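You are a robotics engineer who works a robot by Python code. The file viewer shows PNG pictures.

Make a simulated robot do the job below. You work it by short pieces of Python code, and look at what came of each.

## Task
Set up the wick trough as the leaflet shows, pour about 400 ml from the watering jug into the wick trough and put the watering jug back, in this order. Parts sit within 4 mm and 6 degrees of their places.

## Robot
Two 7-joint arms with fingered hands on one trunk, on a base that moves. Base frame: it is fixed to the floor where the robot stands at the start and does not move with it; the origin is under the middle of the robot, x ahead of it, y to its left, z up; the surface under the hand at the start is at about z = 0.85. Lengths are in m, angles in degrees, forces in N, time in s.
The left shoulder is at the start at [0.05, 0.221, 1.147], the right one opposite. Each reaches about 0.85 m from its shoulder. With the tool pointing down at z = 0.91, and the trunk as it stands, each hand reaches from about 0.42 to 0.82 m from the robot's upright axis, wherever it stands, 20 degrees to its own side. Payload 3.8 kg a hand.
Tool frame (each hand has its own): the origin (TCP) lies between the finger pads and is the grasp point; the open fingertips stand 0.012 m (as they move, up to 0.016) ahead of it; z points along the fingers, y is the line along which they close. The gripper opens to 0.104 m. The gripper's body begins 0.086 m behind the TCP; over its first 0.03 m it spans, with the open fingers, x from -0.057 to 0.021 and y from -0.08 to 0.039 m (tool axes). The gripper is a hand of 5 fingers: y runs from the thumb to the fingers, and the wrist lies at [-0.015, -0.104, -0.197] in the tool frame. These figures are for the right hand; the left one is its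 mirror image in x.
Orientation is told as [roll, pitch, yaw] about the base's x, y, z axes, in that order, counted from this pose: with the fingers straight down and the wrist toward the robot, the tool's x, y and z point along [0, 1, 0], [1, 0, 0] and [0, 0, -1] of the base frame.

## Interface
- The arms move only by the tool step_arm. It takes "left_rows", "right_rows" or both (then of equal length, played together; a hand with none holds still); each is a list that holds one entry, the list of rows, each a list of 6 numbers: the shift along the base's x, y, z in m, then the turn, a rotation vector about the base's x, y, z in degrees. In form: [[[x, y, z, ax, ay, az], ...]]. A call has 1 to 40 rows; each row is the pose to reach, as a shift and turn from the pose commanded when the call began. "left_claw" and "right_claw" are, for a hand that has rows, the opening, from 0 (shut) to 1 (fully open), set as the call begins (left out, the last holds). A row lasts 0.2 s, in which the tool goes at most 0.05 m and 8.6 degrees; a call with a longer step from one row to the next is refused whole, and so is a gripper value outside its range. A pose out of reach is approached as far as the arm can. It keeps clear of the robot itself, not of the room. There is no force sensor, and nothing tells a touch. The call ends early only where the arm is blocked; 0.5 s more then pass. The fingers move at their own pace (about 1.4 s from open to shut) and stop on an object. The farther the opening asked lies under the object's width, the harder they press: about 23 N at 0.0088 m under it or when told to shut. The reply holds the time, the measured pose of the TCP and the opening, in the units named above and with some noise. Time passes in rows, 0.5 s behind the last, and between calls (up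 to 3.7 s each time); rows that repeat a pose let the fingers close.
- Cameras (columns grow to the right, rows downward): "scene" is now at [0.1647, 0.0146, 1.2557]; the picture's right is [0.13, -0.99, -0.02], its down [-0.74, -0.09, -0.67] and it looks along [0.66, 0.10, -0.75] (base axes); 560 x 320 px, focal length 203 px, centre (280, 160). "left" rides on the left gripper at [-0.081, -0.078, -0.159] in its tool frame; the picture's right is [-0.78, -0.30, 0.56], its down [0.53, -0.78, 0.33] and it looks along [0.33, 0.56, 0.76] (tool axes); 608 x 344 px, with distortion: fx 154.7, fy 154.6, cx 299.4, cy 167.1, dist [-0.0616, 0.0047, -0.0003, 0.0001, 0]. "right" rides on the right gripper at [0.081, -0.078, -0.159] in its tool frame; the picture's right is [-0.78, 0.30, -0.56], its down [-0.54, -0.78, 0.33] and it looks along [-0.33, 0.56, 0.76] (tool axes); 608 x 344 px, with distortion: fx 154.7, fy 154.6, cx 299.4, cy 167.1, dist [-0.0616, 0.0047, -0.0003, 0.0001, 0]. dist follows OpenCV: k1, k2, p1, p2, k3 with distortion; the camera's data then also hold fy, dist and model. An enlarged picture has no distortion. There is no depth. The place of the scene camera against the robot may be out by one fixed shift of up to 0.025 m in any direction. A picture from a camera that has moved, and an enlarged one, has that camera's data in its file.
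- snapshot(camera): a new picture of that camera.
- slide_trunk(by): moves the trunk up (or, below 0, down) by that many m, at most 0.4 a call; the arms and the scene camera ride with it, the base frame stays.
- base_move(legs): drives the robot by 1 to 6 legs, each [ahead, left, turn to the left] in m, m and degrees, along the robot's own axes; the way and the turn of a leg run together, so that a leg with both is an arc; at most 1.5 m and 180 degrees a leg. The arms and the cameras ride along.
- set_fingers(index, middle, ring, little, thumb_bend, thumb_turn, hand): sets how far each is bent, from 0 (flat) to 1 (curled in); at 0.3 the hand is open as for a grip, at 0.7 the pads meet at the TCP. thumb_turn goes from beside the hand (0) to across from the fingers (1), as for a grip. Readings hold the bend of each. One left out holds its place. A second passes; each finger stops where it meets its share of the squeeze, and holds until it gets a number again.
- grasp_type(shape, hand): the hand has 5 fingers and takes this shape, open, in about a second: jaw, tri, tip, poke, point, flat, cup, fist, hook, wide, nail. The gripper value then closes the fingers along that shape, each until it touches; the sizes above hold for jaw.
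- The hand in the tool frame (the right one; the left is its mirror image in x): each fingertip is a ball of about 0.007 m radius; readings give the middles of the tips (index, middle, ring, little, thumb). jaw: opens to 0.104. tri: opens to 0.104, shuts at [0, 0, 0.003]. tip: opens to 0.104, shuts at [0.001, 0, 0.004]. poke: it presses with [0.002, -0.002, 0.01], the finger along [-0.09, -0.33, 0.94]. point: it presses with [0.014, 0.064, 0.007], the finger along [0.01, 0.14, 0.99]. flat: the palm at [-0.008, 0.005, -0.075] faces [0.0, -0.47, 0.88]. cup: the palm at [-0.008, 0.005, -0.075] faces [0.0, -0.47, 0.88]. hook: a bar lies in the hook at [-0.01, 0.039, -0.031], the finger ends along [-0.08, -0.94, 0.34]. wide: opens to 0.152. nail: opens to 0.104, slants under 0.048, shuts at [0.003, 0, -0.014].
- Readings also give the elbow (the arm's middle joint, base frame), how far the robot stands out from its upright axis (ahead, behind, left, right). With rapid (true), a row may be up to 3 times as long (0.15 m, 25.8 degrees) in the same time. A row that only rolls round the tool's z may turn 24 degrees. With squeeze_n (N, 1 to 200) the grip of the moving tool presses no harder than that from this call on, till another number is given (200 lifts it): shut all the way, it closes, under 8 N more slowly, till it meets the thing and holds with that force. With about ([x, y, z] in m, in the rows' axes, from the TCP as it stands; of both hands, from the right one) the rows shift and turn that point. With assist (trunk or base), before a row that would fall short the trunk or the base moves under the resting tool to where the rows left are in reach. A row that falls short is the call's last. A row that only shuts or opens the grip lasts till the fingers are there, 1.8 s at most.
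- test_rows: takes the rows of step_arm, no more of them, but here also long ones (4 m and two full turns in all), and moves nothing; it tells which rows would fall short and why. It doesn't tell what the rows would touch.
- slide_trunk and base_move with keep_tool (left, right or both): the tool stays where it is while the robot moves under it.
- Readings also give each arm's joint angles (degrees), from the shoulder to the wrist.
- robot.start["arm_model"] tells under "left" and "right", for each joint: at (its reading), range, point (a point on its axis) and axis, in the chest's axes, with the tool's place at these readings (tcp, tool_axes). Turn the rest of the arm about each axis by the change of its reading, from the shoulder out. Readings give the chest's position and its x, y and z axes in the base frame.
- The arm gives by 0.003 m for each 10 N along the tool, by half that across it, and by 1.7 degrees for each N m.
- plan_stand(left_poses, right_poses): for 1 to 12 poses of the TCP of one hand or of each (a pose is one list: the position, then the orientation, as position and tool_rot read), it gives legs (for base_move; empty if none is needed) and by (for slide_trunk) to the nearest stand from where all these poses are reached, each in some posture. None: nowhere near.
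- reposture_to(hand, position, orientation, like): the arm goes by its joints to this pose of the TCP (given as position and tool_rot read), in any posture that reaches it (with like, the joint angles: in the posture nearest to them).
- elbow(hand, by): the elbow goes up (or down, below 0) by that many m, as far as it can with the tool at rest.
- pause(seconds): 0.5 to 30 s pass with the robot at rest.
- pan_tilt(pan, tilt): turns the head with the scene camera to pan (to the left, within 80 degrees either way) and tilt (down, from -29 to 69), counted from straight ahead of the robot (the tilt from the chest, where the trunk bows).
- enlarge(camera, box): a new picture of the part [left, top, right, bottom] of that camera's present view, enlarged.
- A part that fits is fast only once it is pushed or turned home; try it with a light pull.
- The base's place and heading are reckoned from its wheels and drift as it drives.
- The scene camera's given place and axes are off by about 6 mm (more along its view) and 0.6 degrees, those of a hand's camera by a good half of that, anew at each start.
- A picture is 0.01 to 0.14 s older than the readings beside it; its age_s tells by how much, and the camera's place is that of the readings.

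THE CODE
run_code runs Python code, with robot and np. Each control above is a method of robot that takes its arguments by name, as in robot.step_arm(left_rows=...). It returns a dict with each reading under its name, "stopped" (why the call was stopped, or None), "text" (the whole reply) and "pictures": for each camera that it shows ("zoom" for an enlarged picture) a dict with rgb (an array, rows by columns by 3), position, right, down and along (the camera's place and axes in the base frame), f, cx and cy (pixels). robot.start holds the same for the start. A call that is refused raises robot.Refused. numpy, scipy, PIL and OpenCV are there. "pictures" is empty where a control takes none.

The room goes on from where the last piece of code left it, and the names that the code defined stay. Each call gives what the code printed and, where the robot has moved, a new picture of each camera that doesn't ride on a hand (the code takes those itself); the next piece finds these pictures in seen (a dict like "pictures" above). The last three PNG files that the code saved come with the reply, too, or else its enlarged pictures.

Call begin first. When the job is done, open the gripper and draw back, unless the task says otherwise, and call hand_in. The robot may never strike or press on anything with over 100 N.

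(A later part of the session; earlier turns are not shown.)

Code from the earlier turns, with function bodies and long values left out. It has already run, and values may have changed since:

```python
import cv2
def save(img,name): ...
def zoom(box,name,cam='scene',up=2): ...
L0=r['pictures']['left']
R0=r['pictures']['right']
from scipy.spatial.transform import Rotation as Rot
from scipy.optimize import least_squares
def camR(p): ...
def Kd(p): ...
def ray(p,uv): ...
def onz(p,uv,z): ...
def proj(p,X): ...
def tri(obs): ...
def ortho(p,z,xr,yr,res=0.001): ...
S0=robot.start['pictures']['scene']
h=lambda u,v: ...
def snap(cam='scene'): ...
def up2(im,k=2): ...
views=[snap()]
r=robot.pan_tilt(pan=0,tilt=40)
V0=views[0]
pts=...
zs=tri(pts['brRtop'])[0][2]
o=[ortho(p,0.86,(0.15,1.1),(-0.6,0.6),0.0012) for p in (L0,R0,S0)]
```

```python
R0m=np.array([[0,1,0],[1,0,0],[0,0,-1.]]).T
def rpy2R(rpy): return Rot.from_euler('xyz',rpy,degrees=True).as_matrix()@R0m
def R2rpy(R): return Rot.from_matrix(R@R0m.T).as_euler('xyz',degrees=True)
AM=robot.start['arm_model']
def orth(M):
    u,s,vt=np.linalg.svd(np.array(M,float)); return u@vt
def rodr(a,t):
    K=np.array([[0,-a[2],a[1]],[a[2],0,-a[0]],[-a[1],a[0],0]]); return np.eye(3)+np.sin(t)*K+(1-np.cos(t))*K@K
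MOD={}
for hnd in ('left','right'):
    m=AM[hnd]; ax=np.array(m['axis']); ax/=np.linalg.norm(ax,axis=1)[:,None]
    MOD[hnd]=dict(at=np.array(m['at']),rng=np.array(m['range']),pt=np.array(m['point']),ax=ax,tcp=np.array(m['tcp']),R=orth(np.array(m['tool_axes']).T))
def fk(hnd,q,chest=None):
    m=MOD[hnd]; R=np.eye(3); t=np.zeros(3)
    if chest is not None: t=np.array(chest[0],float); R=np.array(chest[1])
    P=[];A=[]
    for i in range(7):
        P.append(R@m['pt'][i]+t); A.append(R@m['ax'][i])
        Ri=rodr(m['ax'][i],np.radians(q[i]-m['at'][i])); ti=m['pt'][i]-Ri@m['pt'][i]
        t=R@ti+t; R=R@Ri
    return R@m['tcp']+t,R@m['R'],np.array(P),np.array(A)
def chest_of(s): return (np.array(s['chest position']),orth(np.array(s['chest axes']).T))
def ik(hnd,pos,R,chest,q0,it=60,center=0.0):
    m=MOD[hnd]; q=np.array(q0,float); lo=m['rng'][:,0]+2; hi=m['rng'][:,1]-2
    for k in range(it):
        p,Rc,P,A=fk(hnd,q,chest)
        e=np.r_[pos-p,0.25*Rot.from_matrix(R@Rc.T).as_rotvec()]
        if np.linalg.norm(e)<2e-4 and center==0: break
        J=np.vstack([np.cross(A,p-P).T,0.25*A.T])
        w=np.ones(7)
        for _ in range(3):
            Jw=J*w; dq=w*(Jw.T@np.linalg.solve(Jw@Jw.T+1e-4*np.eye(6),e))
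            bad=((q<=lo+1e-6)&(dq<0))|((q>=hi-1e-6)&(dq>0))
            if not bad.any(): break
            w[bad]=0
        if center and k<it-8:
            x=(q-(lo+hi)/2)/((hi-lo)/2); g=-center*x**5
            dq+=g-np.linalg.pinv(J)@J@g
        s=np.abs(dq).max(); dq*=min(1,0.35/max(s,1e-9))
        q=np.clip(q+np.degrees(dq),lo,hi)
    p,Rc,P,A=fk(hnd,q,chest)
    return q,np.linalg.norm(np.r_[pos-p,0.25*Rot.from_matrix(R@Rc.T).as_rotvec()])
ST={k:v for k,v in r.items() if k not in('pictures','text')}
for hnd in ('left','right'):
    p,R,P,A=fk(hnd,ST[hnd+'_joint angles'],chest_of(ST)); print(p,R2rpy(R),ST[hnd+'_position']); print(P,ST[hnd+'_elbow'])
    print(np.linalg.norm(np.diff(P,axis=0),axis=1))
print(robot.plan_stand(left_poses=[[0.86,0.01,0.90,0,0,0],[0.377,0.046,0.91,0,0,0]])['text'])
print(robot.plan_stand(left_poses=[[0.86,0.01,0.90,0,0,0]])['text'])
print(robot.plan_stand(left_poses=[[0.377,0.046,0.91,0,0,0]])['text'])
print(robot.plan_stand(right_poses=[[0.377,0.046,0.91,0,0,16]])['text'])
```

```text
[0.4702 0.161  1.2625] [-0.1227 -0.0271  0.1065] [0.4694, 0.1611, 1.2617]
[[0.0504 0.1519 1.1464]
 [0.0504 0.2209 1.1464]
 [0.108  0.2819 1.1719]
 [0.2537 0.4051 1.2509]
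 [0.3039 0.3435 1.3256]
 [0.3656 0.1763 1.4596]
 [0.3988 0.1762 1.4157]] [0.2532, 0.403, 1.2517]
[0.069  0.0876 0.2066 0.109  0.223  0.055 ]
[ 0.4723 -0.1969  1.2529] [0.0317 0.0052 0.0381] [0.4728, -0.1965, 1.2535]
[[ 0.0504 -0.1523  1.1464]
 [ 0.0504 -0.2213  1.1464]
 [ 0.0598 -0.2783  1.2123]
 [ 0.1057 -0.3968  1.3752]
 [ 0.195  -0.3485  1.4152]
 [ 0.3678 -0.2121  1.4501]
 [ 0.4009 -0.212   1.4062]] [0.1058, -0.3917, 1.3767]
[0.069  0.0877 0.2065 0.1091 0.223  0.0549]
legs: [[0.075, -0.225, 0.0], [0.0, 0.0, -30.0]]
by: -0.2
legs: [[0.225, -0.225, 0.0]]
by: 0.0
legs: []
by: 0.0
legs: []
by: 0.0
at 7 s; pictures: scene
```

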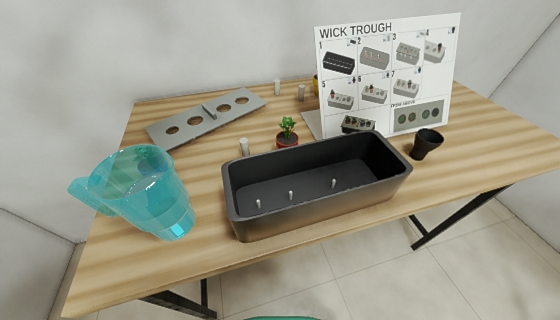

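```python
def upd(r):
    global ST
    if 'left_position' in r: ST={k:v for k,v in r.items() if k not in('pictures','text')}
    if r.get('stopped'): print('STOPPED:',r['stopped'])
    return r
def pose(hnd): return np.array(ST[hnd+'_position'],float),rpy2R(ST[hnd+'_tool_rot'])
def toR(o): 
    o=np.array(o,float); return o if o.shape==(3,3) else rpy2R(o)
def mkrows(p0,R0,way,v=0.03,w=5.0,hold=1):
    # way: list of (pos,R); smooth speed profile along the polyline
    P=[np.array(p0)]+[np.array(a,float) for a,b in way]; Rs=[R0]+[toR(b) for a,b in way]
    L=[max(np.linalg.norm(P[i+1]-P[i])/v,np.degrees(Rot.from_matrix(Rs[i+1]@Rs[i].T).magnitude())/w,1e-6) for i in range(len(way))]
    T=sum(L); n=int(np.ceil(T))+(2 if T>1.5 else 0); n=max(n,1)
    sp=np.ones(n)
    if n>=4: sp[0]=sp[-1]=0.35; sp[1]=sp[-2]=0.75
    s=np.cumsum(sp)/sp.sum()*T; c=np.r_[0,np.cumsum(L)]; out=[]
    for x in s:
        i=min(np.searchsorted(c,x-1e-9)-1,len(L)-1); i=max(i,0); f=min((x-c[i])/L[i],1)
        p=P[i]+f*(P[i+1]-P[i]); R=Rot.from_rotvec(f*Rot.from_matrix(Rs[i+1]@Rs[i].T).as_rotvec()).as_matrix()@Rs[i]
        out.append((p,R))
    return out+[out[-1]]*hold
def rel(p0,R0,poses): return [[float(x) for x in np.r_[p-p0,np.degrees(Rot.from_matrix(R@R0.T).as_rotvec())]] for p,R in poses]
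def show(hnd):
    print(hnd,ST[hnd+'_position'],ST[hnd+'_tool_rot'],'w',ST[hnd+'_width'],'q',ST[hnd+'_joint angles'],'elb',ST[hnd+'_elbow'],'chest',ST['chest position'])
def test(hnd,way,v=0.045,w=8):
    p0,R0=pose(hnd); ps=mkrows(p0,R0,way,v,w,0)
    if len(ps)>40: ps=[ps[int(i)] for i in np.linspace(0,len(ps)-1,40)]
    return robot.test_rows(**{hnd+'_rows':[rel(p0,R0,ps)]})
def path(hnd,way,v=0.03,w=5.0,hold=1,quiet=False,**kw):
    p0,R0=pose(hnd); ps=mkrows(p0,R0,way,v,w,hold)
    while ps:
        ch,ps=ps[:40],ps[40:]
        r=upd(robot.step_arm(**{hnd+'_rows':[rel(p0,R0,ch)]},**kw))
        p,R=pose(hnd); e=np.linalg.norm(p-ch[-1][0]); ea=np.degrees(Rot.from_matrix(R@ch[-1][1].T).magnitude())
        if r.get('stopped') or e>0.008 or ea>3:
            print('SHORT',round(e,4),round(ea,1)); print(r['text'][:400] if r.get('stopped') is None else ''); show(hnd); return False
        p0,R0=ch[-1]
    if not quiet: show(hnd)
    return True
def go(hnd,p,o=None,**kw):
    if o is None: o=pose(hnd)[1]
    return path(hnd,[(p,o)],**kw)
def nudge(hnd,d=(0,0,0),rv=(0,0,0),v=0.01,w=3,hold=1,quiet=False,**kw):
    d=np.array(d,float); rv=np.array(rv,float); n=int(max(1,np.ceil(max(np.linalg.norm(d)/v,np.linalg.norm(rv)/w)-1e-6)))
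    rows=[[float(x) for x in np.r_[d,rv]*(i+1)/n] for i in range(n)]; rows+=[rows[-1]]*hold
    r=upd(robot.step_arm(**{hnd+'_rows':[rows]},**kw))
    if not quiet: show(hnd)
    return r
def enl(cam,box):
    z=robot.enlarge(camera=cam,box=[int(round(b)) for b in box])['pictures']['zoom']; z['cam']=cam; z['ST']=ST; return z
def look(cam,X,half=40):
    s=snap(cam); uv=proj(s,X)[0]; H,W=s['rgb'].shape[:2]; hw=half; hh=half*H/W
    u=np.clip(uv[0],hw,W-hw); v=np.clip(uv[1],hh,H-hh)
    return enl(cam,[u-hw,v-hh,u+hw,v+hh])
upd(robot.pause(seconds=0.5))
print(test('left',[([0.45,0.12,1.18],[0,0,-45])])['text'])
z=look('left',[0.67,-0.3,1.0],110); save(up2(z['rgb']),'a.png'); print(z['rgb'].shape,{k:v for k,v in z.items() if k not in('rgb','ST')})
z=look('left',[0.41,-0.05,0.9],110); save(up2(z['rgb']),'b.png')
z=look('right',[0.41,-0.05,0.9],110); save(up2(z['rgb']),'c.png')
```

```text
every row is in reach
left fingertips at the last pose, as now bent (base frame): [[0.487, 0.075, 1.178], [0.5, 0.086, 1.177], [0.513, 0.097, 1.181], [0.521, 0.11, 1.2], [0.409, 0.161, 1.179]]
(346, 608, 3) {'position': array([0.3911, 0.0803, 1.4218]), 'right': array([-0.2959, -0.7764, -0.5565]), 'down': array([-0.7772,  0.5344, -0.3322]), 'along': array([ 0.5553,  0.3342, -0.7615]), 'f': 324.2, 'cx': -139.7, 'cy': 436.9, 'age_s': 0.103, 'cam': 'left'}
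at 8 s; pictures: scene, a.png, b.png, c.png
```

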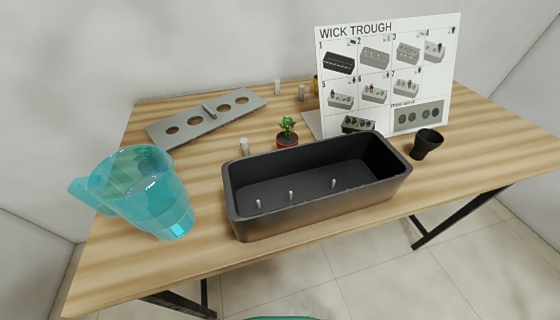

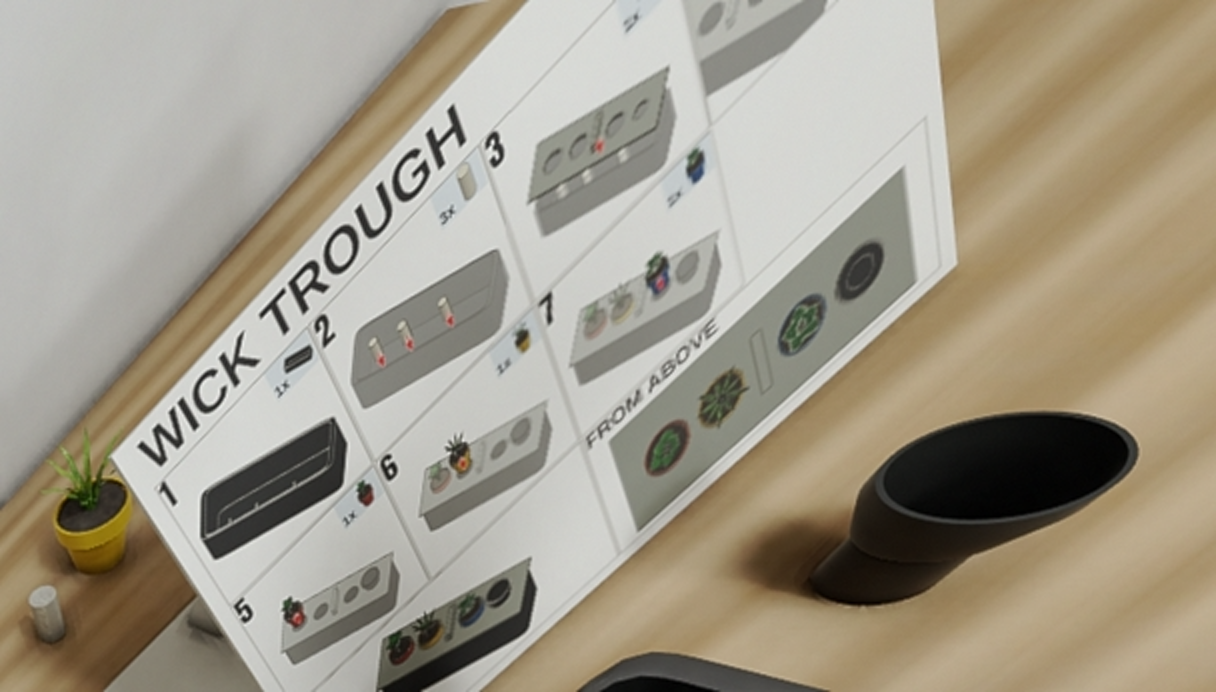

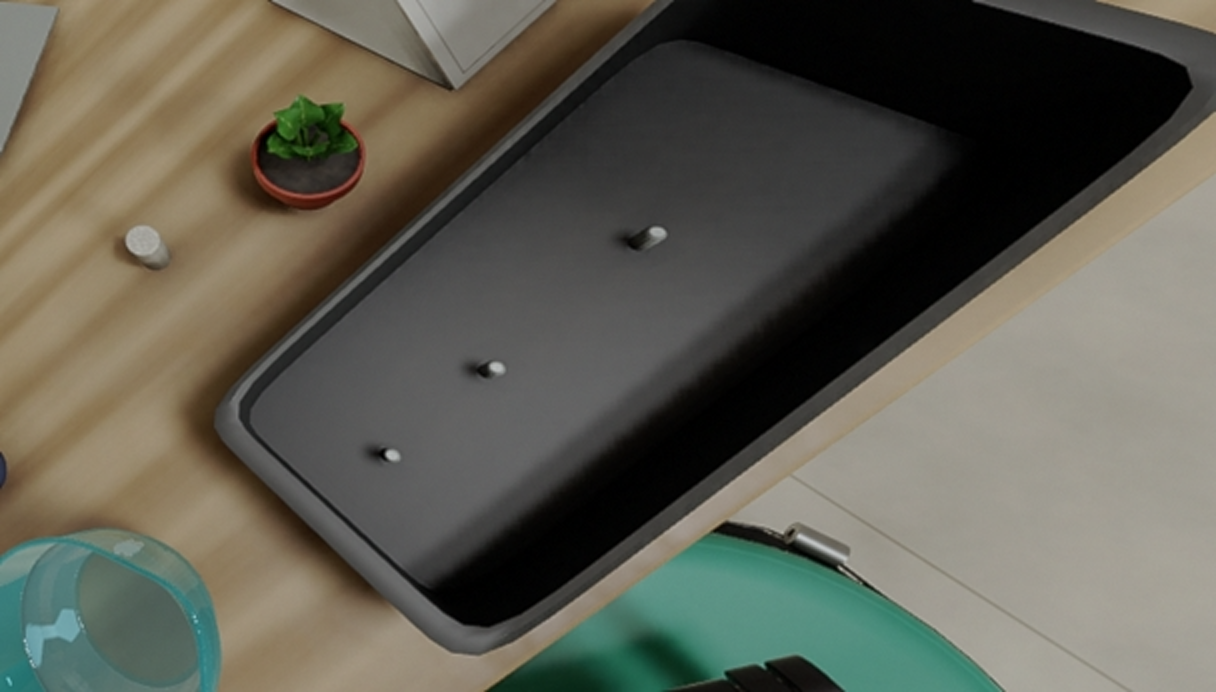

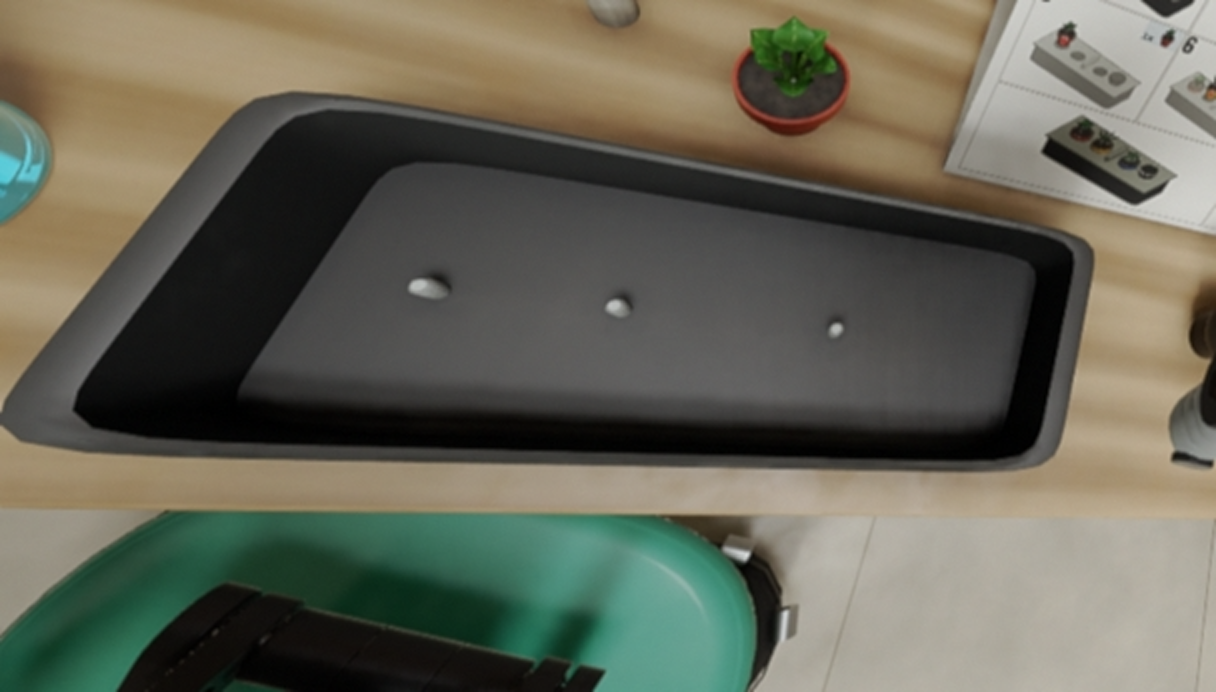

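```python
CAL=[]
LEAFC=np.array([0.66,-0.29,1.0]); PEGS=np.array([[0.3767,0.0459,0.903],[0.3963,-0.0207,0.905],[0.4256,-0.1165,0.904]])
def boxfor(s,X,pad=6):
    uv=proj(s,X); H,W=s['rgb'].shape[:2]
    lo=np.clip(uv.min(0)-pad,[0,0],[W,H]); hi=np.clip(uv.max(0)+pad,[0,0],[W,H])
    if (hi-lo).min()<8: return None
    return [lo[0],lo[1],hi[0],hi[1]]
LEAF4=np.array([[0.6887,-0.0778,1.1224],[0.5424,-0.1172,0.875],[0.6529,-0.5075,0.875],[0.80,-0.468,1.1224]])
def collect(cam):
    s=snap(cam); d=dict(cam=cam,ST=ST,snap=s,z=[])
    A,B,C,D=LEAF4
    for (a0,a1) in [(0,0.5),(0.5,1)]:
        X=[A+(D-A)*a0,A+(D-A)*a1,B+(C-B)*a0,B+(C-B)*a1]
        b=boxfor(s,X,2)
        if b: d['z'].append(enl(cam,b))
    b=boxfor(s,PEGS,12)
    d['peg']=enl(cam,b) if b else None
    CAL.append(d); return d
collect('left'); collect('right'); collect('scene')
for p,o in [([0.45,0.12,1.18],[0,0,-45]),([0.46,0.10,1.10],[0,0,-75]),([0.50,0.06,1.18],[0,-30,-50]),([0.48,0.04,1.22],[-30,0,-20])]:
    t=test('left',[(p,o)])['text']; print(t.split('\n')[0])
    if not t.startswith('every'): continue
    go('left',p,o,hold=2); upd(robot.pause(seconds=0.5)); d=collect('left')
ims=[c['snap']['rgb'] for c in CAL[3:]]
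while len(ims)<4: ims.append(ims[0]*0)
save(np.vstack([np.hstack(ims[:2]),np.hstack(ims[2:4])]),'a.png')
```

```text
every row is in reach
left [0.45, 0.1193, 1.181] [0.0, -0.1, -45.0] w 0.1038 q [107.6, 52.4, -60.2, 109.3, -81.3, 87.0, -163.8] elb [0.2409, 0.4359, 1.1943] chest [0.0111, -0.0002, 1.1515]
left hand would fall short: row 3, 4, 5, 6 (row 3: joint 7 at its end (1 is at the shoulder); short by 0.018 m and 6.0 degrees; another posture of the arm reaches the last pose; with assist the robot looks for a place from which the rows are in reach)
every row is in reach
left [0.5001, 0.0597, 1.1794] [0.0, -29.8, -50.2] w 0.1038 q [92.3, 58.0, -56.1, 117.7, -92.0, 51.3, -166.9] elb [0.2265, 0.4543, 1.1459] chest [0.011, -0.0001, 1.1515]
every row is in reach
left [0.4798, 0.04, 1.2203] [-29.8, 0.2, -20.0] w 0.1038 q [105.8, 43.9, -58.5, 101.0, -82.4, 78.9, -128.2] elb [0.2741, 0.4054, 1.1932] chest [0.0112, -0.0003, 1.1515]
at 18 s; pictures: scene, a.png
```

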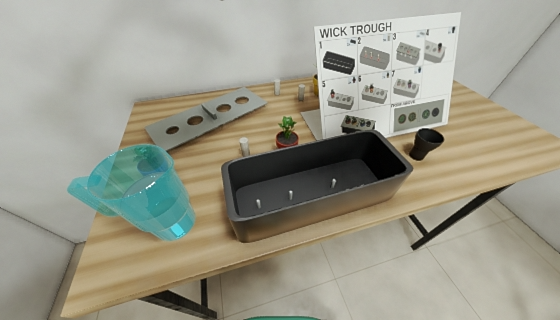

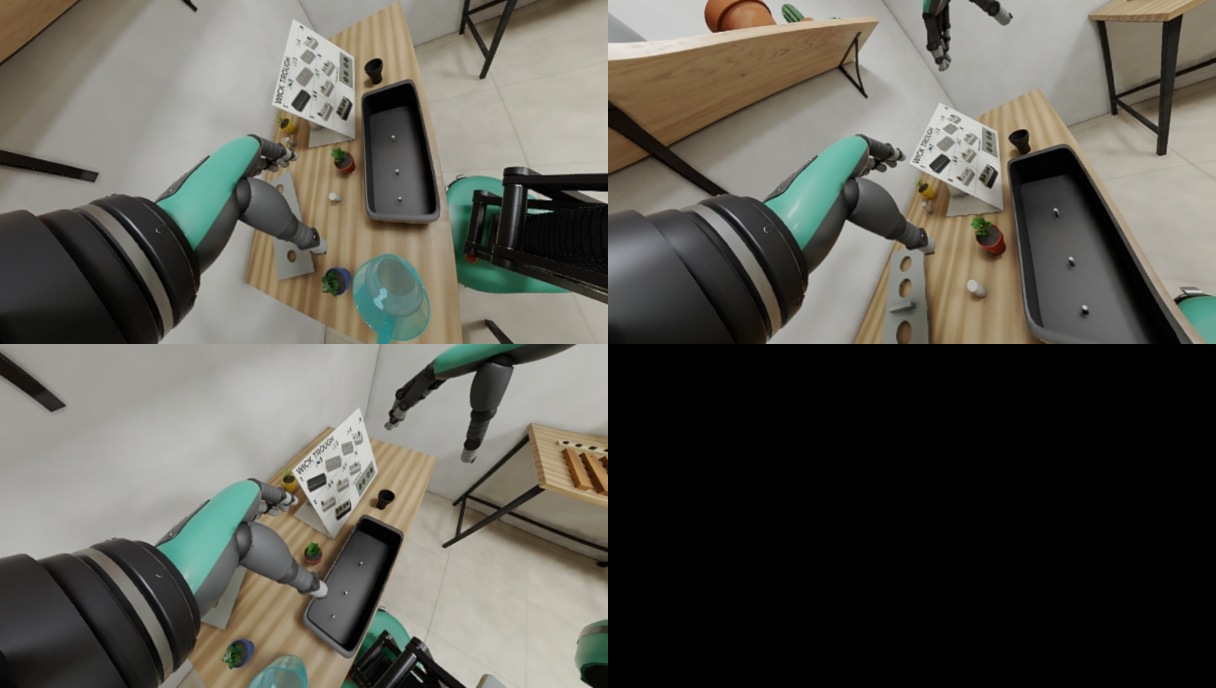

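```python
def tgo(hnd,p,o,**kw):
    t=test(hnd,[(p,o)])['text']
    if not t.startswith('every'): print('NO',p,o,t.split('\n')[0]); return False
    return go(hnd,p,o,**kw)
n0=len(CAL)
for p,o in [([0.50,0.08,1.08],[0,0,-25]),([0.50,0.10,1.10],[0,-25,10]),([0.55,0.12,1.15],[-20,-10,25]),([0.50,0.22,1.25],[0,0,0])]:
    if tgo('left',p,o,hold=2): upd(robot.pause(seconds=0.5)); d=collect('left')
for p,o in [([0.47,-0.10,1.20],[0,0,28]),([0.48,-0.10,1.12],[0,-25,20]),([0.50,-0.15,1.10],[15,0,0]),([0.50,-0.05,1.15],[-15,-20,-15]),([0.45,-0.25,1.15],[-10,-30,25]),([0.47,-0.22,1.25],[0,0,0])]:
    if tgo('right',p,o,hold=2): upd(robot.pause(seconds=0.5)); d=collect('right')
for pan,tilt in [(-35,30),(20,55),(-20,55),(0,40)]:
    upd(robot.pan_tilt(pan=pan,tilt=tilt)); upd(robot.pause(seconds=0.5)); collect('scene')
def grid(ims,nc=2,size=(608,344)):
    o=[]
    for im in ims:
        c=np.zeros((size[1],size[0],3),np.uint8); k=min(size[0]/im.shape[1],size[1]/im.shape[0]); t=cv2.resize(im,None,fx=k,fy=k,interpolation=cv2.INTER_CUBIC)[:size[1],:size[0]]; c[:t.shape[0],:t.shape[1]]=t; o.append(c)
    while len(o)%nc: o.append(o[0]*0)
    return np.vstack([np.hstack(o[i:i+nc]) for i in range(0,len(o),nc)])
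save(grid([c['snap']['rgb'] for c in CAL[n0:]],3,(456,258)),'a.png')
```

```text
left [0.4994, 0.0809, 1.0791] [-0.2, 0.2, -24.9] w 0.1038 q [101.4, 47.1, -72.1, 113.0, -103.9, 80.0, -138.6] elb [0.2695, 0.4175, 1.1691] chest [0.0093, 0.0004, 1.1546]
left [0.5006, 0.1001, 1.1011] [-0.2, -25.4, 10.3] w 0.1038 q [104.2, 44.3, -79.5, 130.0, -140.2, 100.3, -94.0] elb [0.2785, 0.4048, 1.1787] chest [0.0093, 0.0005, 1.1546]
left [0.5508, 0.1191, 1.149] [-20.0, -9.9, 24.9] w 0.1038 q [102.8, 46.2, -67.6, 113.9, -124.2, 93.2, -90.3] elb [0.2735, 0.4146, 1.1803] chest [0.0093, 0.0006, 1.1546]
left [0.4997, 0.2209, 1.2518] [0.1, -0.3, 0.0] w 0.1038 q [115.8, 49.8, -60.2, 96.9, -101.0, 105.9, -137.7] elb [0.2416, 0.4253, 1.225] chest [0.0092, 0.0007, 1.1546]
right [0.4698, -0.1011, 1.1996] [-0.1, 0.2, 28.3] w 0.1038 q [-17.7, 137.1, 56.9, 105.9, -60.2, 61.3, -153.6] elb [0.1644, -0.4047, 1.3473] chest [0.0122, -0.0, 1.153]
right [0.4801, -0.0984, 1.1204] [0.2, -25.3, 19.7] w 0.1037 q [-13.4, 126.1, 41.9, 135.7, -119.0, 41.0, -101.3] elb [0.1409, -0.4455, 1.3141] chest [0.0123, -0.0, 1.1526]
right [0.4995, -0.15, 1.0996] [14.8, 0.0, 0.2] w 0.1037 q [-17.5, 128.0, 41.3, 117.8, -79.1, 48.9, -117.8] elb [0.1552, -0.438, 1.3108] chest [0.0125, 0.0001, 1.1526]
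NO [0.5, -0.05, 1.15] [-15, -20, -15] right hand would fall short: row 6, 7, 8 (row 6: joint 2 at its end (1 is at the shoulder); short by 0.011 m and 4.0 degrees; another posture of the arm reaches the last pose; with assist the robot looks for a place from which the rows are in reach)
right [0.4503, -0.2501, 1.1506] [-9.6, -30.0, 24.6] w 0.1037 q [6.1, 76.2, 34.3, 140.6, -109.4, 62.7, -155.8] elb [0.0738, -0.5101, 1.0921] chest [0.0124, -0.0, 1.1526]
right [0.4705, -0.2201, 1.2487] [-0.3, -0.3, 0.5] w 0.1037 q [-2.2, 132.7, 44.5, 102.7, -65.0, 73.9, -139.9] elb [0.1136, -0.4215, 1.3506] chest [0.0108, -0.0005, 1.1515]
at 51 s; pictures: scene, a.png
```

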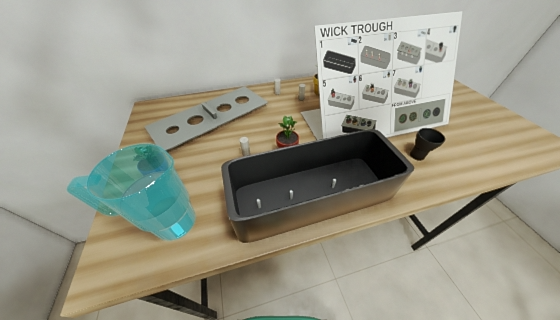

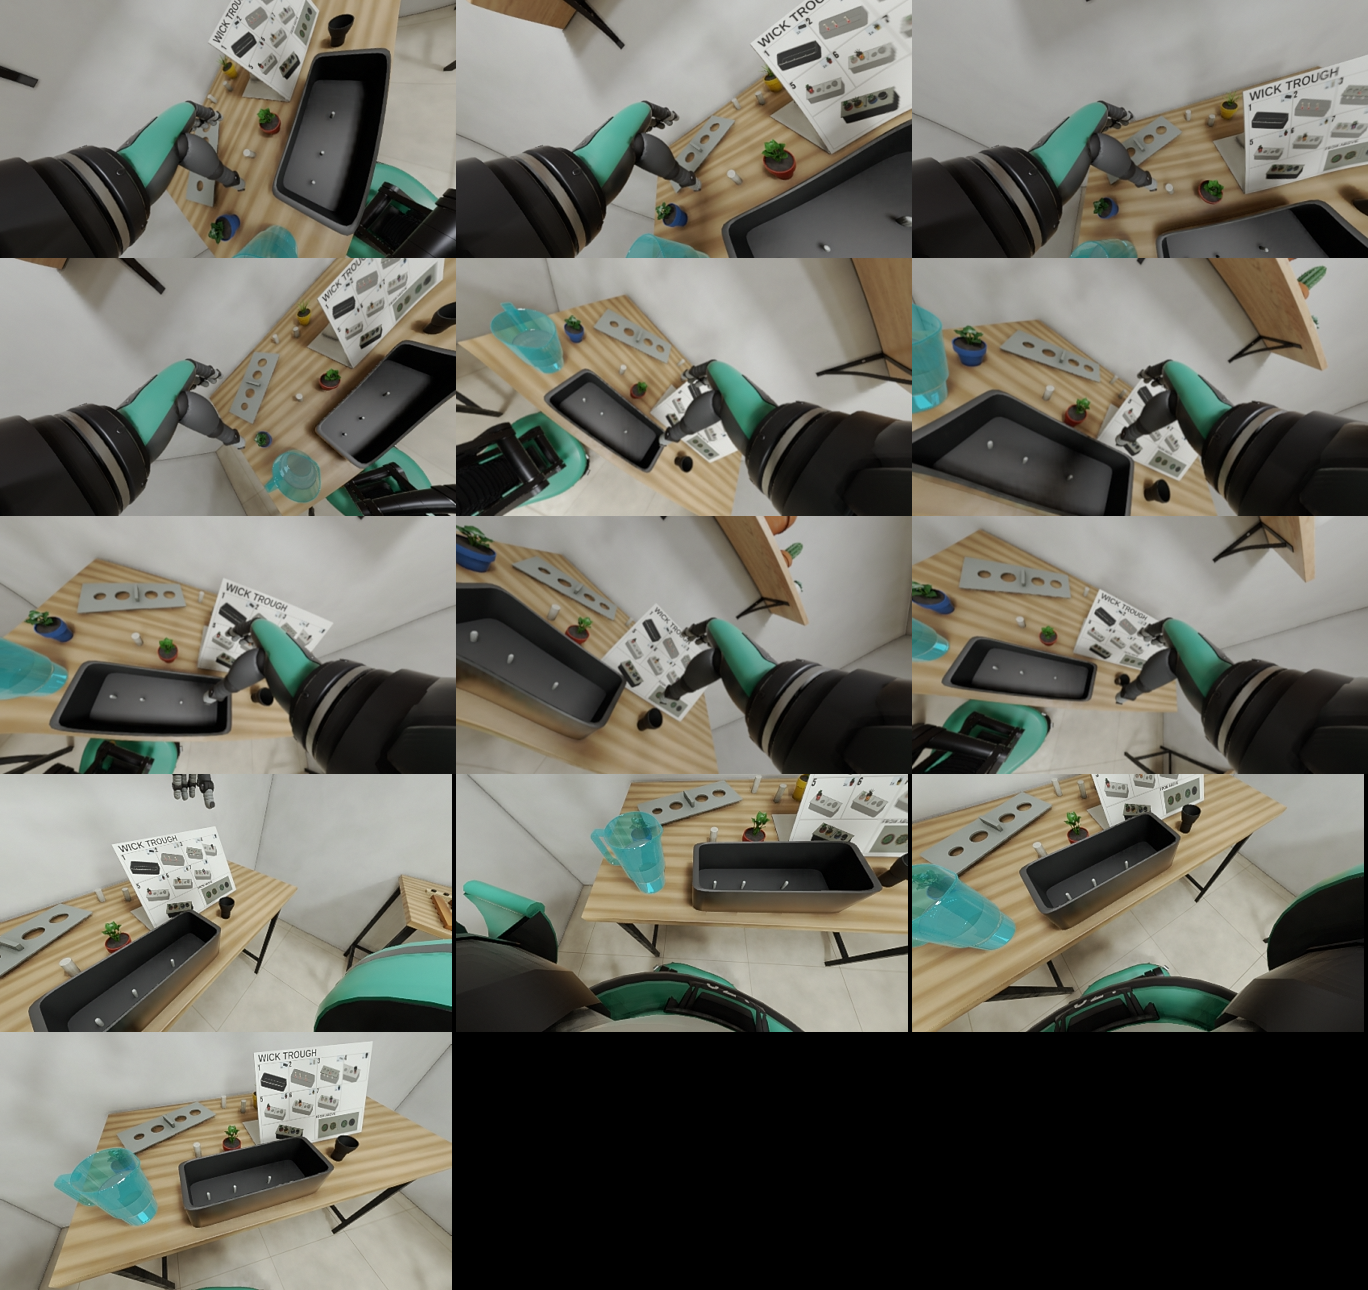

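```python
LO=np.array([0.6887,-0.0778,1.1224]); Lu=np.array([0.6529,-0.5075,0.877])-np.array([0.5424,-0.1172,0.877]); Lu/=np.linalg.norm(Lu)
Lv=np.array([0.5424,-0.1172,0.8844])-LO; Lv-=Lu*(Lv@Lu); Lv/=np.linalg.norm(Lv)
RES=0.0006; GU=np.arange(-0.03,0.44,RES); GV=np.arange(-0.03,0.32,RES)
def planept(uv,O=None,U=None,V=None):
    uv=np.atleast_2d(uv); return LO+(GU[0]+uv[:,:1]*RES)*Lu+(GV[0]+uv[:,1:]*RES)*Lv
def rect(p):
    uu,vv=np.meshgrid(np.arange(len(GU)),np.arange(len(GV)))
    uv=proj(p,planept(np.stack([uu.ravel(),vv.ravel()],1))).reshape(uu.shape+(2,)).astype(np.float32)-0.5
    g=cv2.cvtColor(np.ascontiguousarray(p['rgb']),cv2.COLOR_RGB2GRAY)
    im=cv2.remap(g,uv[...,0],uv[...,1],cv2.INTER_CUBIC)
    m=(uv[...,0]>1)&(uv[...,0]<g.shape[1]-2)&(uv[...,1]>1)&(uv[...,1]<g.shape[0]-2)
    return im,m
def rectall(d):
    im=np.zeros((len(GV),len(GU)),np.uint8); M=np.zeros(im.shape,bool)
    for z in d['z'][::-1]:
        a,m=rect(z); im[m]=a[m]; M|=m
    return im,M
for d in CAL: d['rect']=rectall(d)
save(grid([np.dstack([d['rect'][0]]*3) for d in CAL],5,(300,225)),'a.png')
print(len(CAL),[d['cam'] for d in CAL])
# check the pixel convention: zoom against snapshot
d=CAL[2]; print({k:d['z'][0][k] for k in('f','cx','cy')},d['z'][0]['rgb'].shape)
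```

```text
19 ['left', 'right', 'scene', 'left', 'left', 'left', 'left', 'left', 'left', 'left', 'right', 'right', 'right', 'right', 'right', 'scene', 'scene', 'scene', 'scene']
{'f': 473.3, 'cx': 106.0, 'cy': 338.7} (320, 560, 3)
at 51 s; pictures: a.png
```

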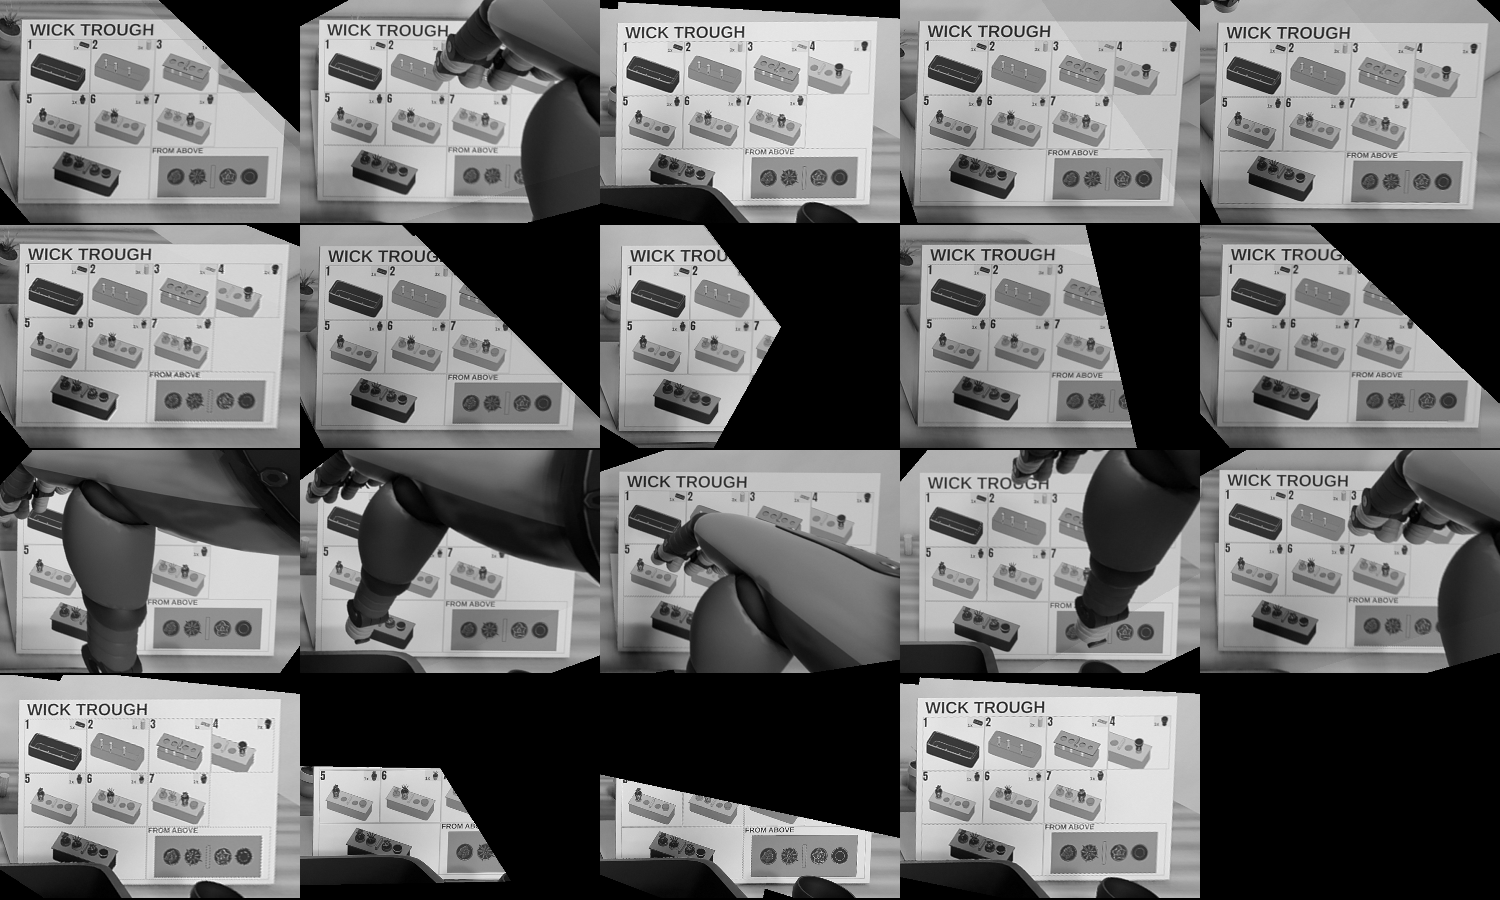

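```python
ref=CAL[4]['rect'][0]
mask=np.zeros(ref.shape,np.uint8); mask[75:530,75:715]=255
FP=cv2.goodFeaturesToTrack(cv2.GaussianBlur(ref,(0,0),2),90,0.02,28,mask=mask,blockSize=15)[:,0].round().astype(int)
def hp(im): 
    f=im.astype(np.float32); return cv2.GaussianBlur(f,(0,0),1.2)-cv2.GaussianBlur(f,(0,0),8)
refh=hp(ref)
def matchleaf(im,M,S=30,T=18,thr=0.85):
    ih=hp(im); out={}
    for j,(u,v) in enumerate(FP):
        t=refh[v-T:v+T+1,u-T:u+T+1]; u0=max(u-T-S,0); v0=max(v-T-S,0)
        w=ih[v0:v+T+S+1,u0:u+T+S+1]; c=cv2.matchTemplate(w,t,cv2.TM_CCOEFF_NORMED)
        y,x=np.unravel_index(c.argmax(),c.shape)
        if c[y,x]<thr or x in(0,c.shape[1]-1) or y in(0,c.shape[0]-1): continue
        dx=0.5*(c[y,x-1]-c[y,x+1])/(c[y,x-1]-2*c[y,x]+c[y,x+1]); dy=0.5*(c[y-1,x]-c[y+1,x])/(c[y-1,x]-2*c[y,x]+c[y+1,x])
        uu,vv=u0+x+T,v0+y+T
        if not M[vv-T:vv+T,uu-T:uu+T].all(): continue
        out[j]=np.array([uu+dx,vv+dy])
    return out
OBS=[]
for i,d in enumerate(CAL):
    m=matchleaf(*d['rect']); p=d['z'][0]; Rc=camR(p)
    for j,uv in m.items():
        v=Rc@(planept(uv)[0]-p['position']); OBS.append((i,j,v/np.linalg.norm(v)))
    print(i,d['cam'],len(m),np.median([m[j]-FP[j] for j in m],axis=0)*RES*1000)
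save(grid([d['peg']['rgb'] for d in CAL if d['peg'] is not None],4,(380,215)),'a.png')
```

```text
0 left 81 [ 7.518  -6.3427]
1 right 64 [ 1.811  -7.2199]
2 scene 88 [-4.5323 -3.6781]
3 left 90 [ 1.3859 -3.2029]
4 left 90 [-0.0007  0.0021]
5 left 90 [ 3.5424 -7.5149]
6 left 67 [ 2.1916 -3.7412]
7 left 45 [ 7.3103 -3.0274]
8 left 71 [ 7.6921 -6.3218]
9 left 67 [ 7.443  -7.5772]
10 right 29 [ 1.434  -4.7262]
11 right 32 [-2.1377 -1.9734]
12 right 40 [-1.4769 -2.4138]
13 right 60 [4.1231 0.424 ]
14 right 68 [ 2.2469 -6.9333]
15 scene 89 [0.3108 0.8798]
16 scene 29 [-5.7916 -4.8356]
17 scene 26 [-0.4719  0.3905]
18 scene 88 [-4.456  -3.5709]
at 51 s; pictures: a.png
```

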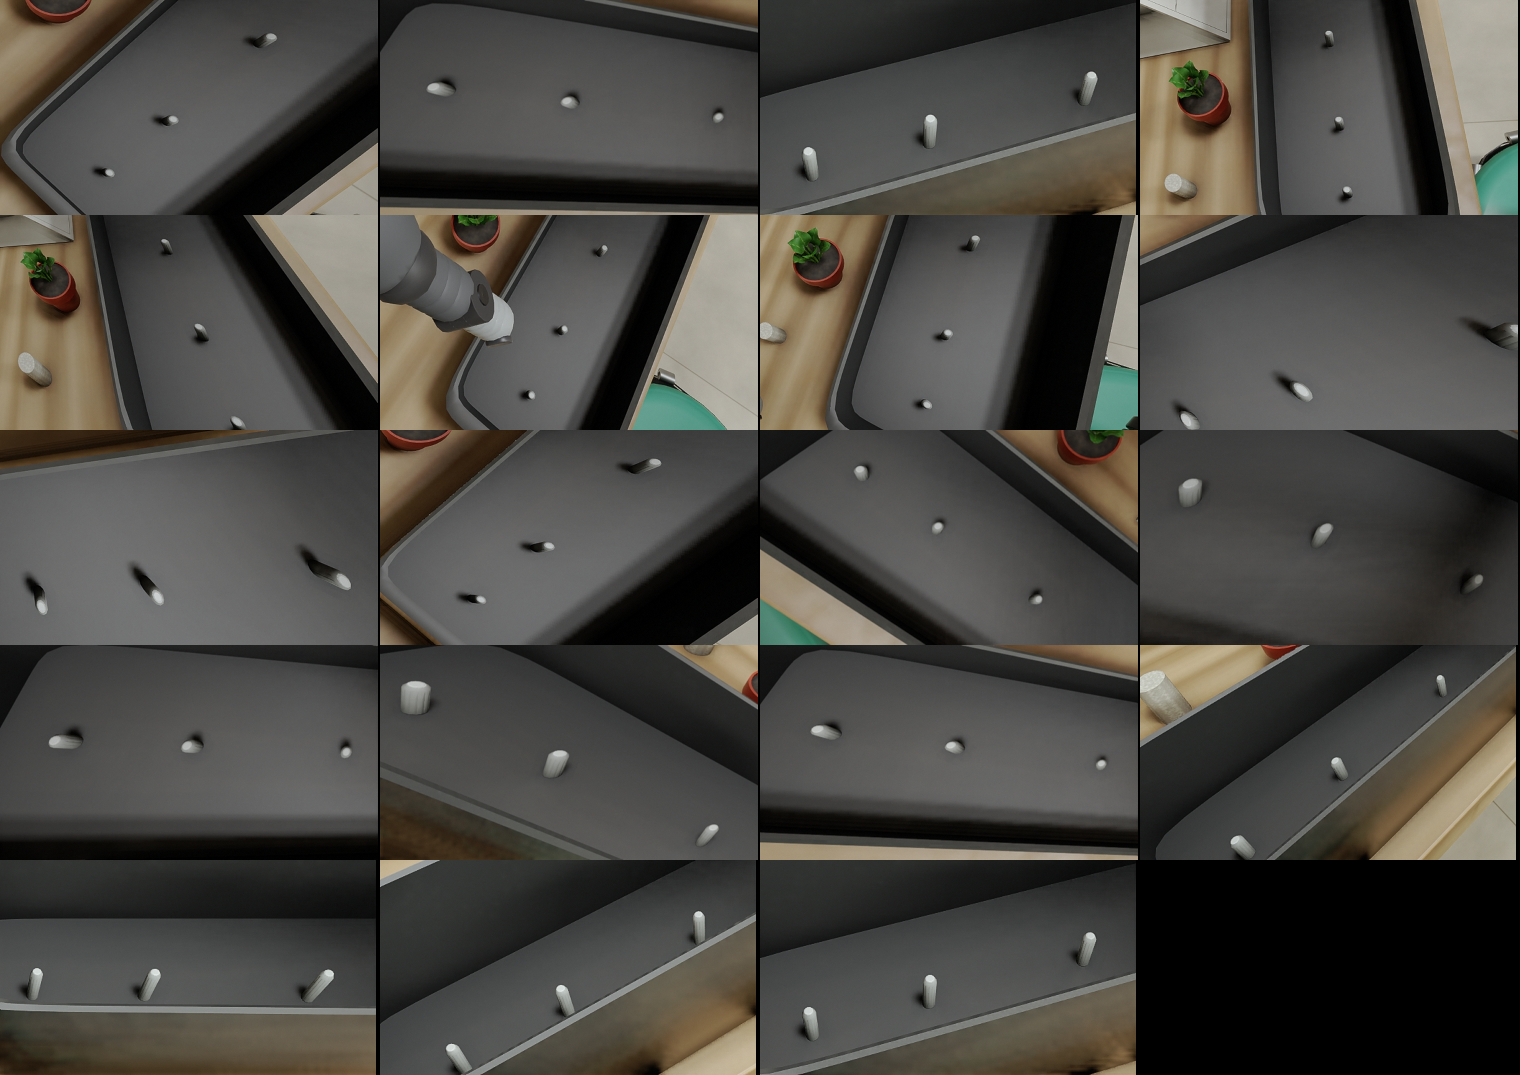

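```python
PK=[[(109,173),(172,120),(271,38)],[(432,88),(567,101),(718,118)],[(810,151),(931,119),(1091,76)],[(1347,191),(1339,121),(1329,34)],
[(237,421),(199,328),(165,242)],[(531,395),(564,329),(604,249)],[(925,404),(948,334),(976,239)],[(1190,422),(1306,395),None],
[(43,607),(158,597),(343,581)],[(481,599),(549,547),(656,463)],[(860,470),(937,528),(1036,600)],[(1191,485),(1326,529),(1474,580)],
[(58,742),(187,747),(346,752)],[(416,686),(559,756),(713,830)],[(818,731),(951,746),(1101,765)],[(1238,841),(1337,762),(1441,679)],
[(37,973),(155,974),(328,975)],[(452,1049),(561,989),(698,916)],[(809,1012),(930,980),(1090,937)]]
O2=list(OBS); NF=len(FP)
for i,d in enumerate(CAL):
    p=d['peg']; k=min(380/p['rgb'].shape[1],215/p['rgb'].shape[0])
    for j,uv in enumerate(PK[i]):
        if uv is None: continue
        u=(uv[0]-380*(i%4)+0.5)/k; v=(uv[1]-215*(i//4)+0.5)/k
        w=np.array([(u-p['cx'])/p['f'],(v-p['cy'])/p['f'],1]); O2.append((i,NF+j,w/np.linalg.norm(w)))
oi=np.array([o[0] for o in O2]); oj=np.array([o[1] for o in O2]); ov=np.array([o[2] for o in O2])
cid=np.array([['left','right','scene'].index(d['cam']) for d in CAL])
CP=np.array([d['z'][0]['position'] for d in CAL]); CR=np.array([camR(d['z'][0]) for d in CAL])
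X0=np.vstack([planept(FP.astype(float)),PEGS]); N=len(CAL)
def unpack(x): return x[:18].reshape(3,6),x[18:21],x[21:21+6*N].reshape(N,6),X0+x[21+6*N:].reshape(-1,3)
def res(x):
    c,sh,n,X=unpack(x)
    pos=CP+np.einsum('nji,nj->ni',CR,c[cid,:3])+n[:,:3]+(cid==2)[:,None]*sh
    Rc=Rot.from_rotvec(c[cid,3:]+n[:,3:]).as_matrix()@CR
    v=np.einsum('nij,nj->ni',Rc[oi],X[oj]-pos[oi]); v/=np.linalg.norm(v,axis=1)[:,None]
    e=(v-ov)/np.where(oj>=NF,0.001,0.0008)[:,None]
    return np.r_[e.ravel(),(c[:,:3]/0.005).ravel(),(c[:,3:]/0.01).ravel(),sh/0.015,(n[:,:3]/0.0004).ravel(),(n[:,3:]/0.001).ravel()]
sol=least_squares(res,np.zeros(21+6*N+X0.size),loss='soft_l1',f_scale=2,x_scale=0.001)
c,sh,n,X=unpack(sol.x)
print('cam dt mm',c[:,:3]*1000,'dr deg',np.degrees(c[:,3:]),'shift',sh*1000,sep='\n')
print('shot noise mm',n[:,:3].std(0)*1000,'deg',np.degrees(n[:,3:].std(0)))
e=res(sol.x)[:3*len(oi)].reshape(-1,3); print('rms leaf',np.sqrt((e[oj<NF]**2).sum(1).mean()),'peg',np.sqrt((e[oj>=NF]**2).sum(1).mean()))
print(X[NF:]); J=sol.jac; cov=np.linalg.inv(J.T@J); sd=np.sqrt(np.diag(cov)); print(sd[:21]*1000, sd[-9:]*1000)
print(np.c_[n[:,:3]*1000,np.degrees(n[:,3:])].round(2))
```

```text
cam dt mm
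[[ 0.7076  1.9423  6.0137]
 [ 0.9672  3.3805 -1.0866]
 [-7.1379  0.9079 -1.3817]]
dr deg
[[-0.1955  0.3117 -0.132 ]
 [-0.2451 -0.2247  0.2259]
 [-0.17    0.2232 -0.3264]]
shift
[-11.4918  -7.5994   2.6308]
shot noise mm [0.356  0.2596 0.3193] deg [0.0231 0.0403 0.0359]
rms leaf 1.3758325092435555 peg 1.7424757623202505
[[ 0.3758  0.0474  0.8802]
 [ 0.3968 -0.0225  0.8804]
 [ 0.4269 -0.1224  0.8806]]
[0.4604 0.4532 0.5713 0.8976 0.8366 0.9475 0.6331 0.5675 0.6174 1.081  1.0332 0.9695 0.9414 1.4179 1.3827 1.1108 1.0731 1.0529 1.1943 1.165  1.9771] [0.4792 0.5007 0.8817 0.4729 0.5291 0.86   0.4932 0.6287 0.8824]
[[ 0.3  -0.54 -0.37 -0.01 -0.01  0.05]
 [ 0.08 -0.06 -0.29 -0.   -0.04  0.05]
 [-0.17 -0.05  0.03  0.    0.01  0.  ]
 [ 0.39  0.18 -0.07 -0.03  0.   -0.01]
 [ 0.23 -0.29 -0.12  0.03  0.04 -0.02]
 [-0.62  0.24  0.05  0.06  0.01 -0.03]
 [-0.39 -0.17  0.95 -0.    0.01  0.04]
 [-0.13  0.09 -0.34 -0.04 -0.13 -0.06]
 [ 0.68  0.07  0.46 -0.04  0.02 -0.03]
 [-0.18  0.68 -0.02  0.02  0.01  0.06]
 [ 0.17  0.04 -0.47 -0.02  0.03 -0.06]
 [-0.95  0.28  0.34  0.01  0.07  0.05]
 [ 0.15 -0.21  0.27 -0.01 -0.02 -0.02]
 [ 0.08 -0.02 -0.16  0.01  0.01 -0.  ]
 [-0.08 -0.21  0.06  0.01 -0.04 -0.01]
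 [ 0.23  0.26  0.11 -0.   -0.02 -0.03]
 [-0.01  0.09 -0.07 -0.    0.01  0.  ]
 [-0.12 -0.25 -0.05 -0.   -0.02  0.02]
 [ 0.07 -0.06 -0.02  0.    0.01  0.01]]
at 51 s; pictures: none, as the robot has not moved
```

```python
CORR={k:c[i].copy() for i,k in enumerate(['left','right','scene'])}; SH=sh.copy(); PEGS=X[NF:].copy(); LEAFX=X[:NF].copy()
def fix(p,cam,heading=None):
    if p.get('fixed'): return p
    q=dict(p); Rc=camR(p); cc=CORR[cam]
    pos=np.array(p['position'])+Rc.T@cc[:3]
    if cam=='scene':
        hd=np.radians(ST['robot x, y, heading'][2] if heading is None else heading)
        pos=pos+rodr([0,0,1],hd)@SH
    Rn=Rot.from_rotvec(cc[3:]).as_matrix()@Rc
    q.update(position=pos,right=Rn[0],down=Rn[1],along=Rn[2],fixed=True,cam=cam,raw={k:p[k] for k in('position','right','down','along')}); return q
def snap(cam='scene'):
    p=robot.snapshot(camera=cam)['pictures'][cam]; p=fix(p,cam); p['ST']=ST; return p
def enl(cam,box):
    z=robot.enlarge(camera=cam,box=[int(round(b)) for b in box])['pictures']['zoom']; z=fix(z,cam); z['ST']=ST; return z
for d in CAL:
    d['snap']=fix(d['snap'],d['cam']); d['peg']=fix(d['peg'],d['cam']); d['z']=[fix(z,d['cam']) for z in d['z']]
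S0=fix(S0,'scene'); L0=fix(L0,'left'); R0=fix(R0,'right')
h=lambda u,v:(u/2+0.25,v/2+0.25)
pts={'peg1':[(S0,(282,198)),(L0,h(851,465)),(R0,h(243,415))],
'lidc1':[(S0,(181,120.5)),(L0,h(589,411)),(R0,h(157,127))],
'lidc2':[(S0,(276,87)),(L0,h(651,260)),(R0,h(426,166))],
'lidc3':[(S0,(297.5,104)),(L0,h(711,267)),(R0,h(433,227))],
'lidc4':[(L0,h(641,437)),(R0,h(146,207))],
'wickA':[(S0,(272.5,139.5)),(L0,h(748,374)),(R0,h(305,289))],
'wickB':[(S0,(309,82.5)),(L0,h(700,222)),(R0,h(477,203))],
'wickC':[(S0,(333.5,89)),(L0,h(749,205))],
'tabFL':[(S0,(99,283)),(L0,h(713,675))],
'tabBL':[(S0,(174,94)),(R0,h(194,51))],
'leafTL':[(S0,(354,26)),(L0,h(778,141)),(R0,h(514,209))],
'leafBL':[(L0,h(879,304)),(R0,h(444,373))],
'leafBR':[(S0,(494,137)),(L0,h(1082,95))],
'funnel':[(S0,(474,148)),(L0,h(1102,176))],
'red':[(S0,(316,140)),(L0,h(820,334)),(R0,h(380,333))],
'blue':[(L0,h(661,478)),(R0,h(72,235))],
}
for k,o in pts.items():
    if len(o)>1: print(k,*tri(o))
# close views of the parts from scene and left cameras
ZA=[look('scene',[0.54,0.093,0.87],47),look('left',[0.54,0.093,0.87],50),look('right',[0.54,0.093,0.87],50),look('left',[0.85,-0.06,0.87],50)]
save(grid([z['rgb'] for z in ZA],2),'a.png')
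save(np.hstack([ortho(CAL[i]['snap'],0.95,(0.25,0.6),(-0.3,0.17),0.001) for i in (3,6,12)]),'b.png')
```

```text
peg1 [0.3769 0.0485 0.8821] [0.0008, 0.0007, 0.0009]
lidc1 [0.6471 0.4203 0.8572] [0.001, 0.0017, 0.0024]
lidc2 [0.9011 0.1401 0.8532] [0.002, 0.003, 0.0046]
lidc3 [0.7821 0.0446 0.8567] [0.0021, 0.0028, 0.0031]
lidc4 [0.5392 0.3187 0.8703] [0.0018, 0.0018]
wickA [0.5441 0.0962 0.8957] [0.0008, 0.0006, 0.0012]
wickB [0.8672 0.0098 0.8941] [0.0016, 0.0023, 0.0024]
wickC [ 0.8243 -0.0775  0.8952] [0.0021, 0.0021]
tabFL [0.1858 0.3619 0.8419] [0.001, 0.001]
tabBL [0.8041 0.5248 0.8559] [0.0009, 0.0009]
leafTL [ 0.6913 -0.0791  1.1188] [0.0019, 0.0014, 0.0006]
leafBL [ 0.5521 -0.1234  0.8486] [0.0006, 0.0006]
leafBR [ 0.6602 -0.5235  0.858 ] [0.0001, 0.0001]
funnel [ 0.5264 -0.3649  0.9289] [0.0003, 0.0003]
red [ 0.5399 -0.0181  0.9084] [0.0006, 0.0009, 0.0004]
blue [0.4569 0.2914 0.9185] [0.0008, 0.0008]
at 51 s; pictures: a.png, b.png
```

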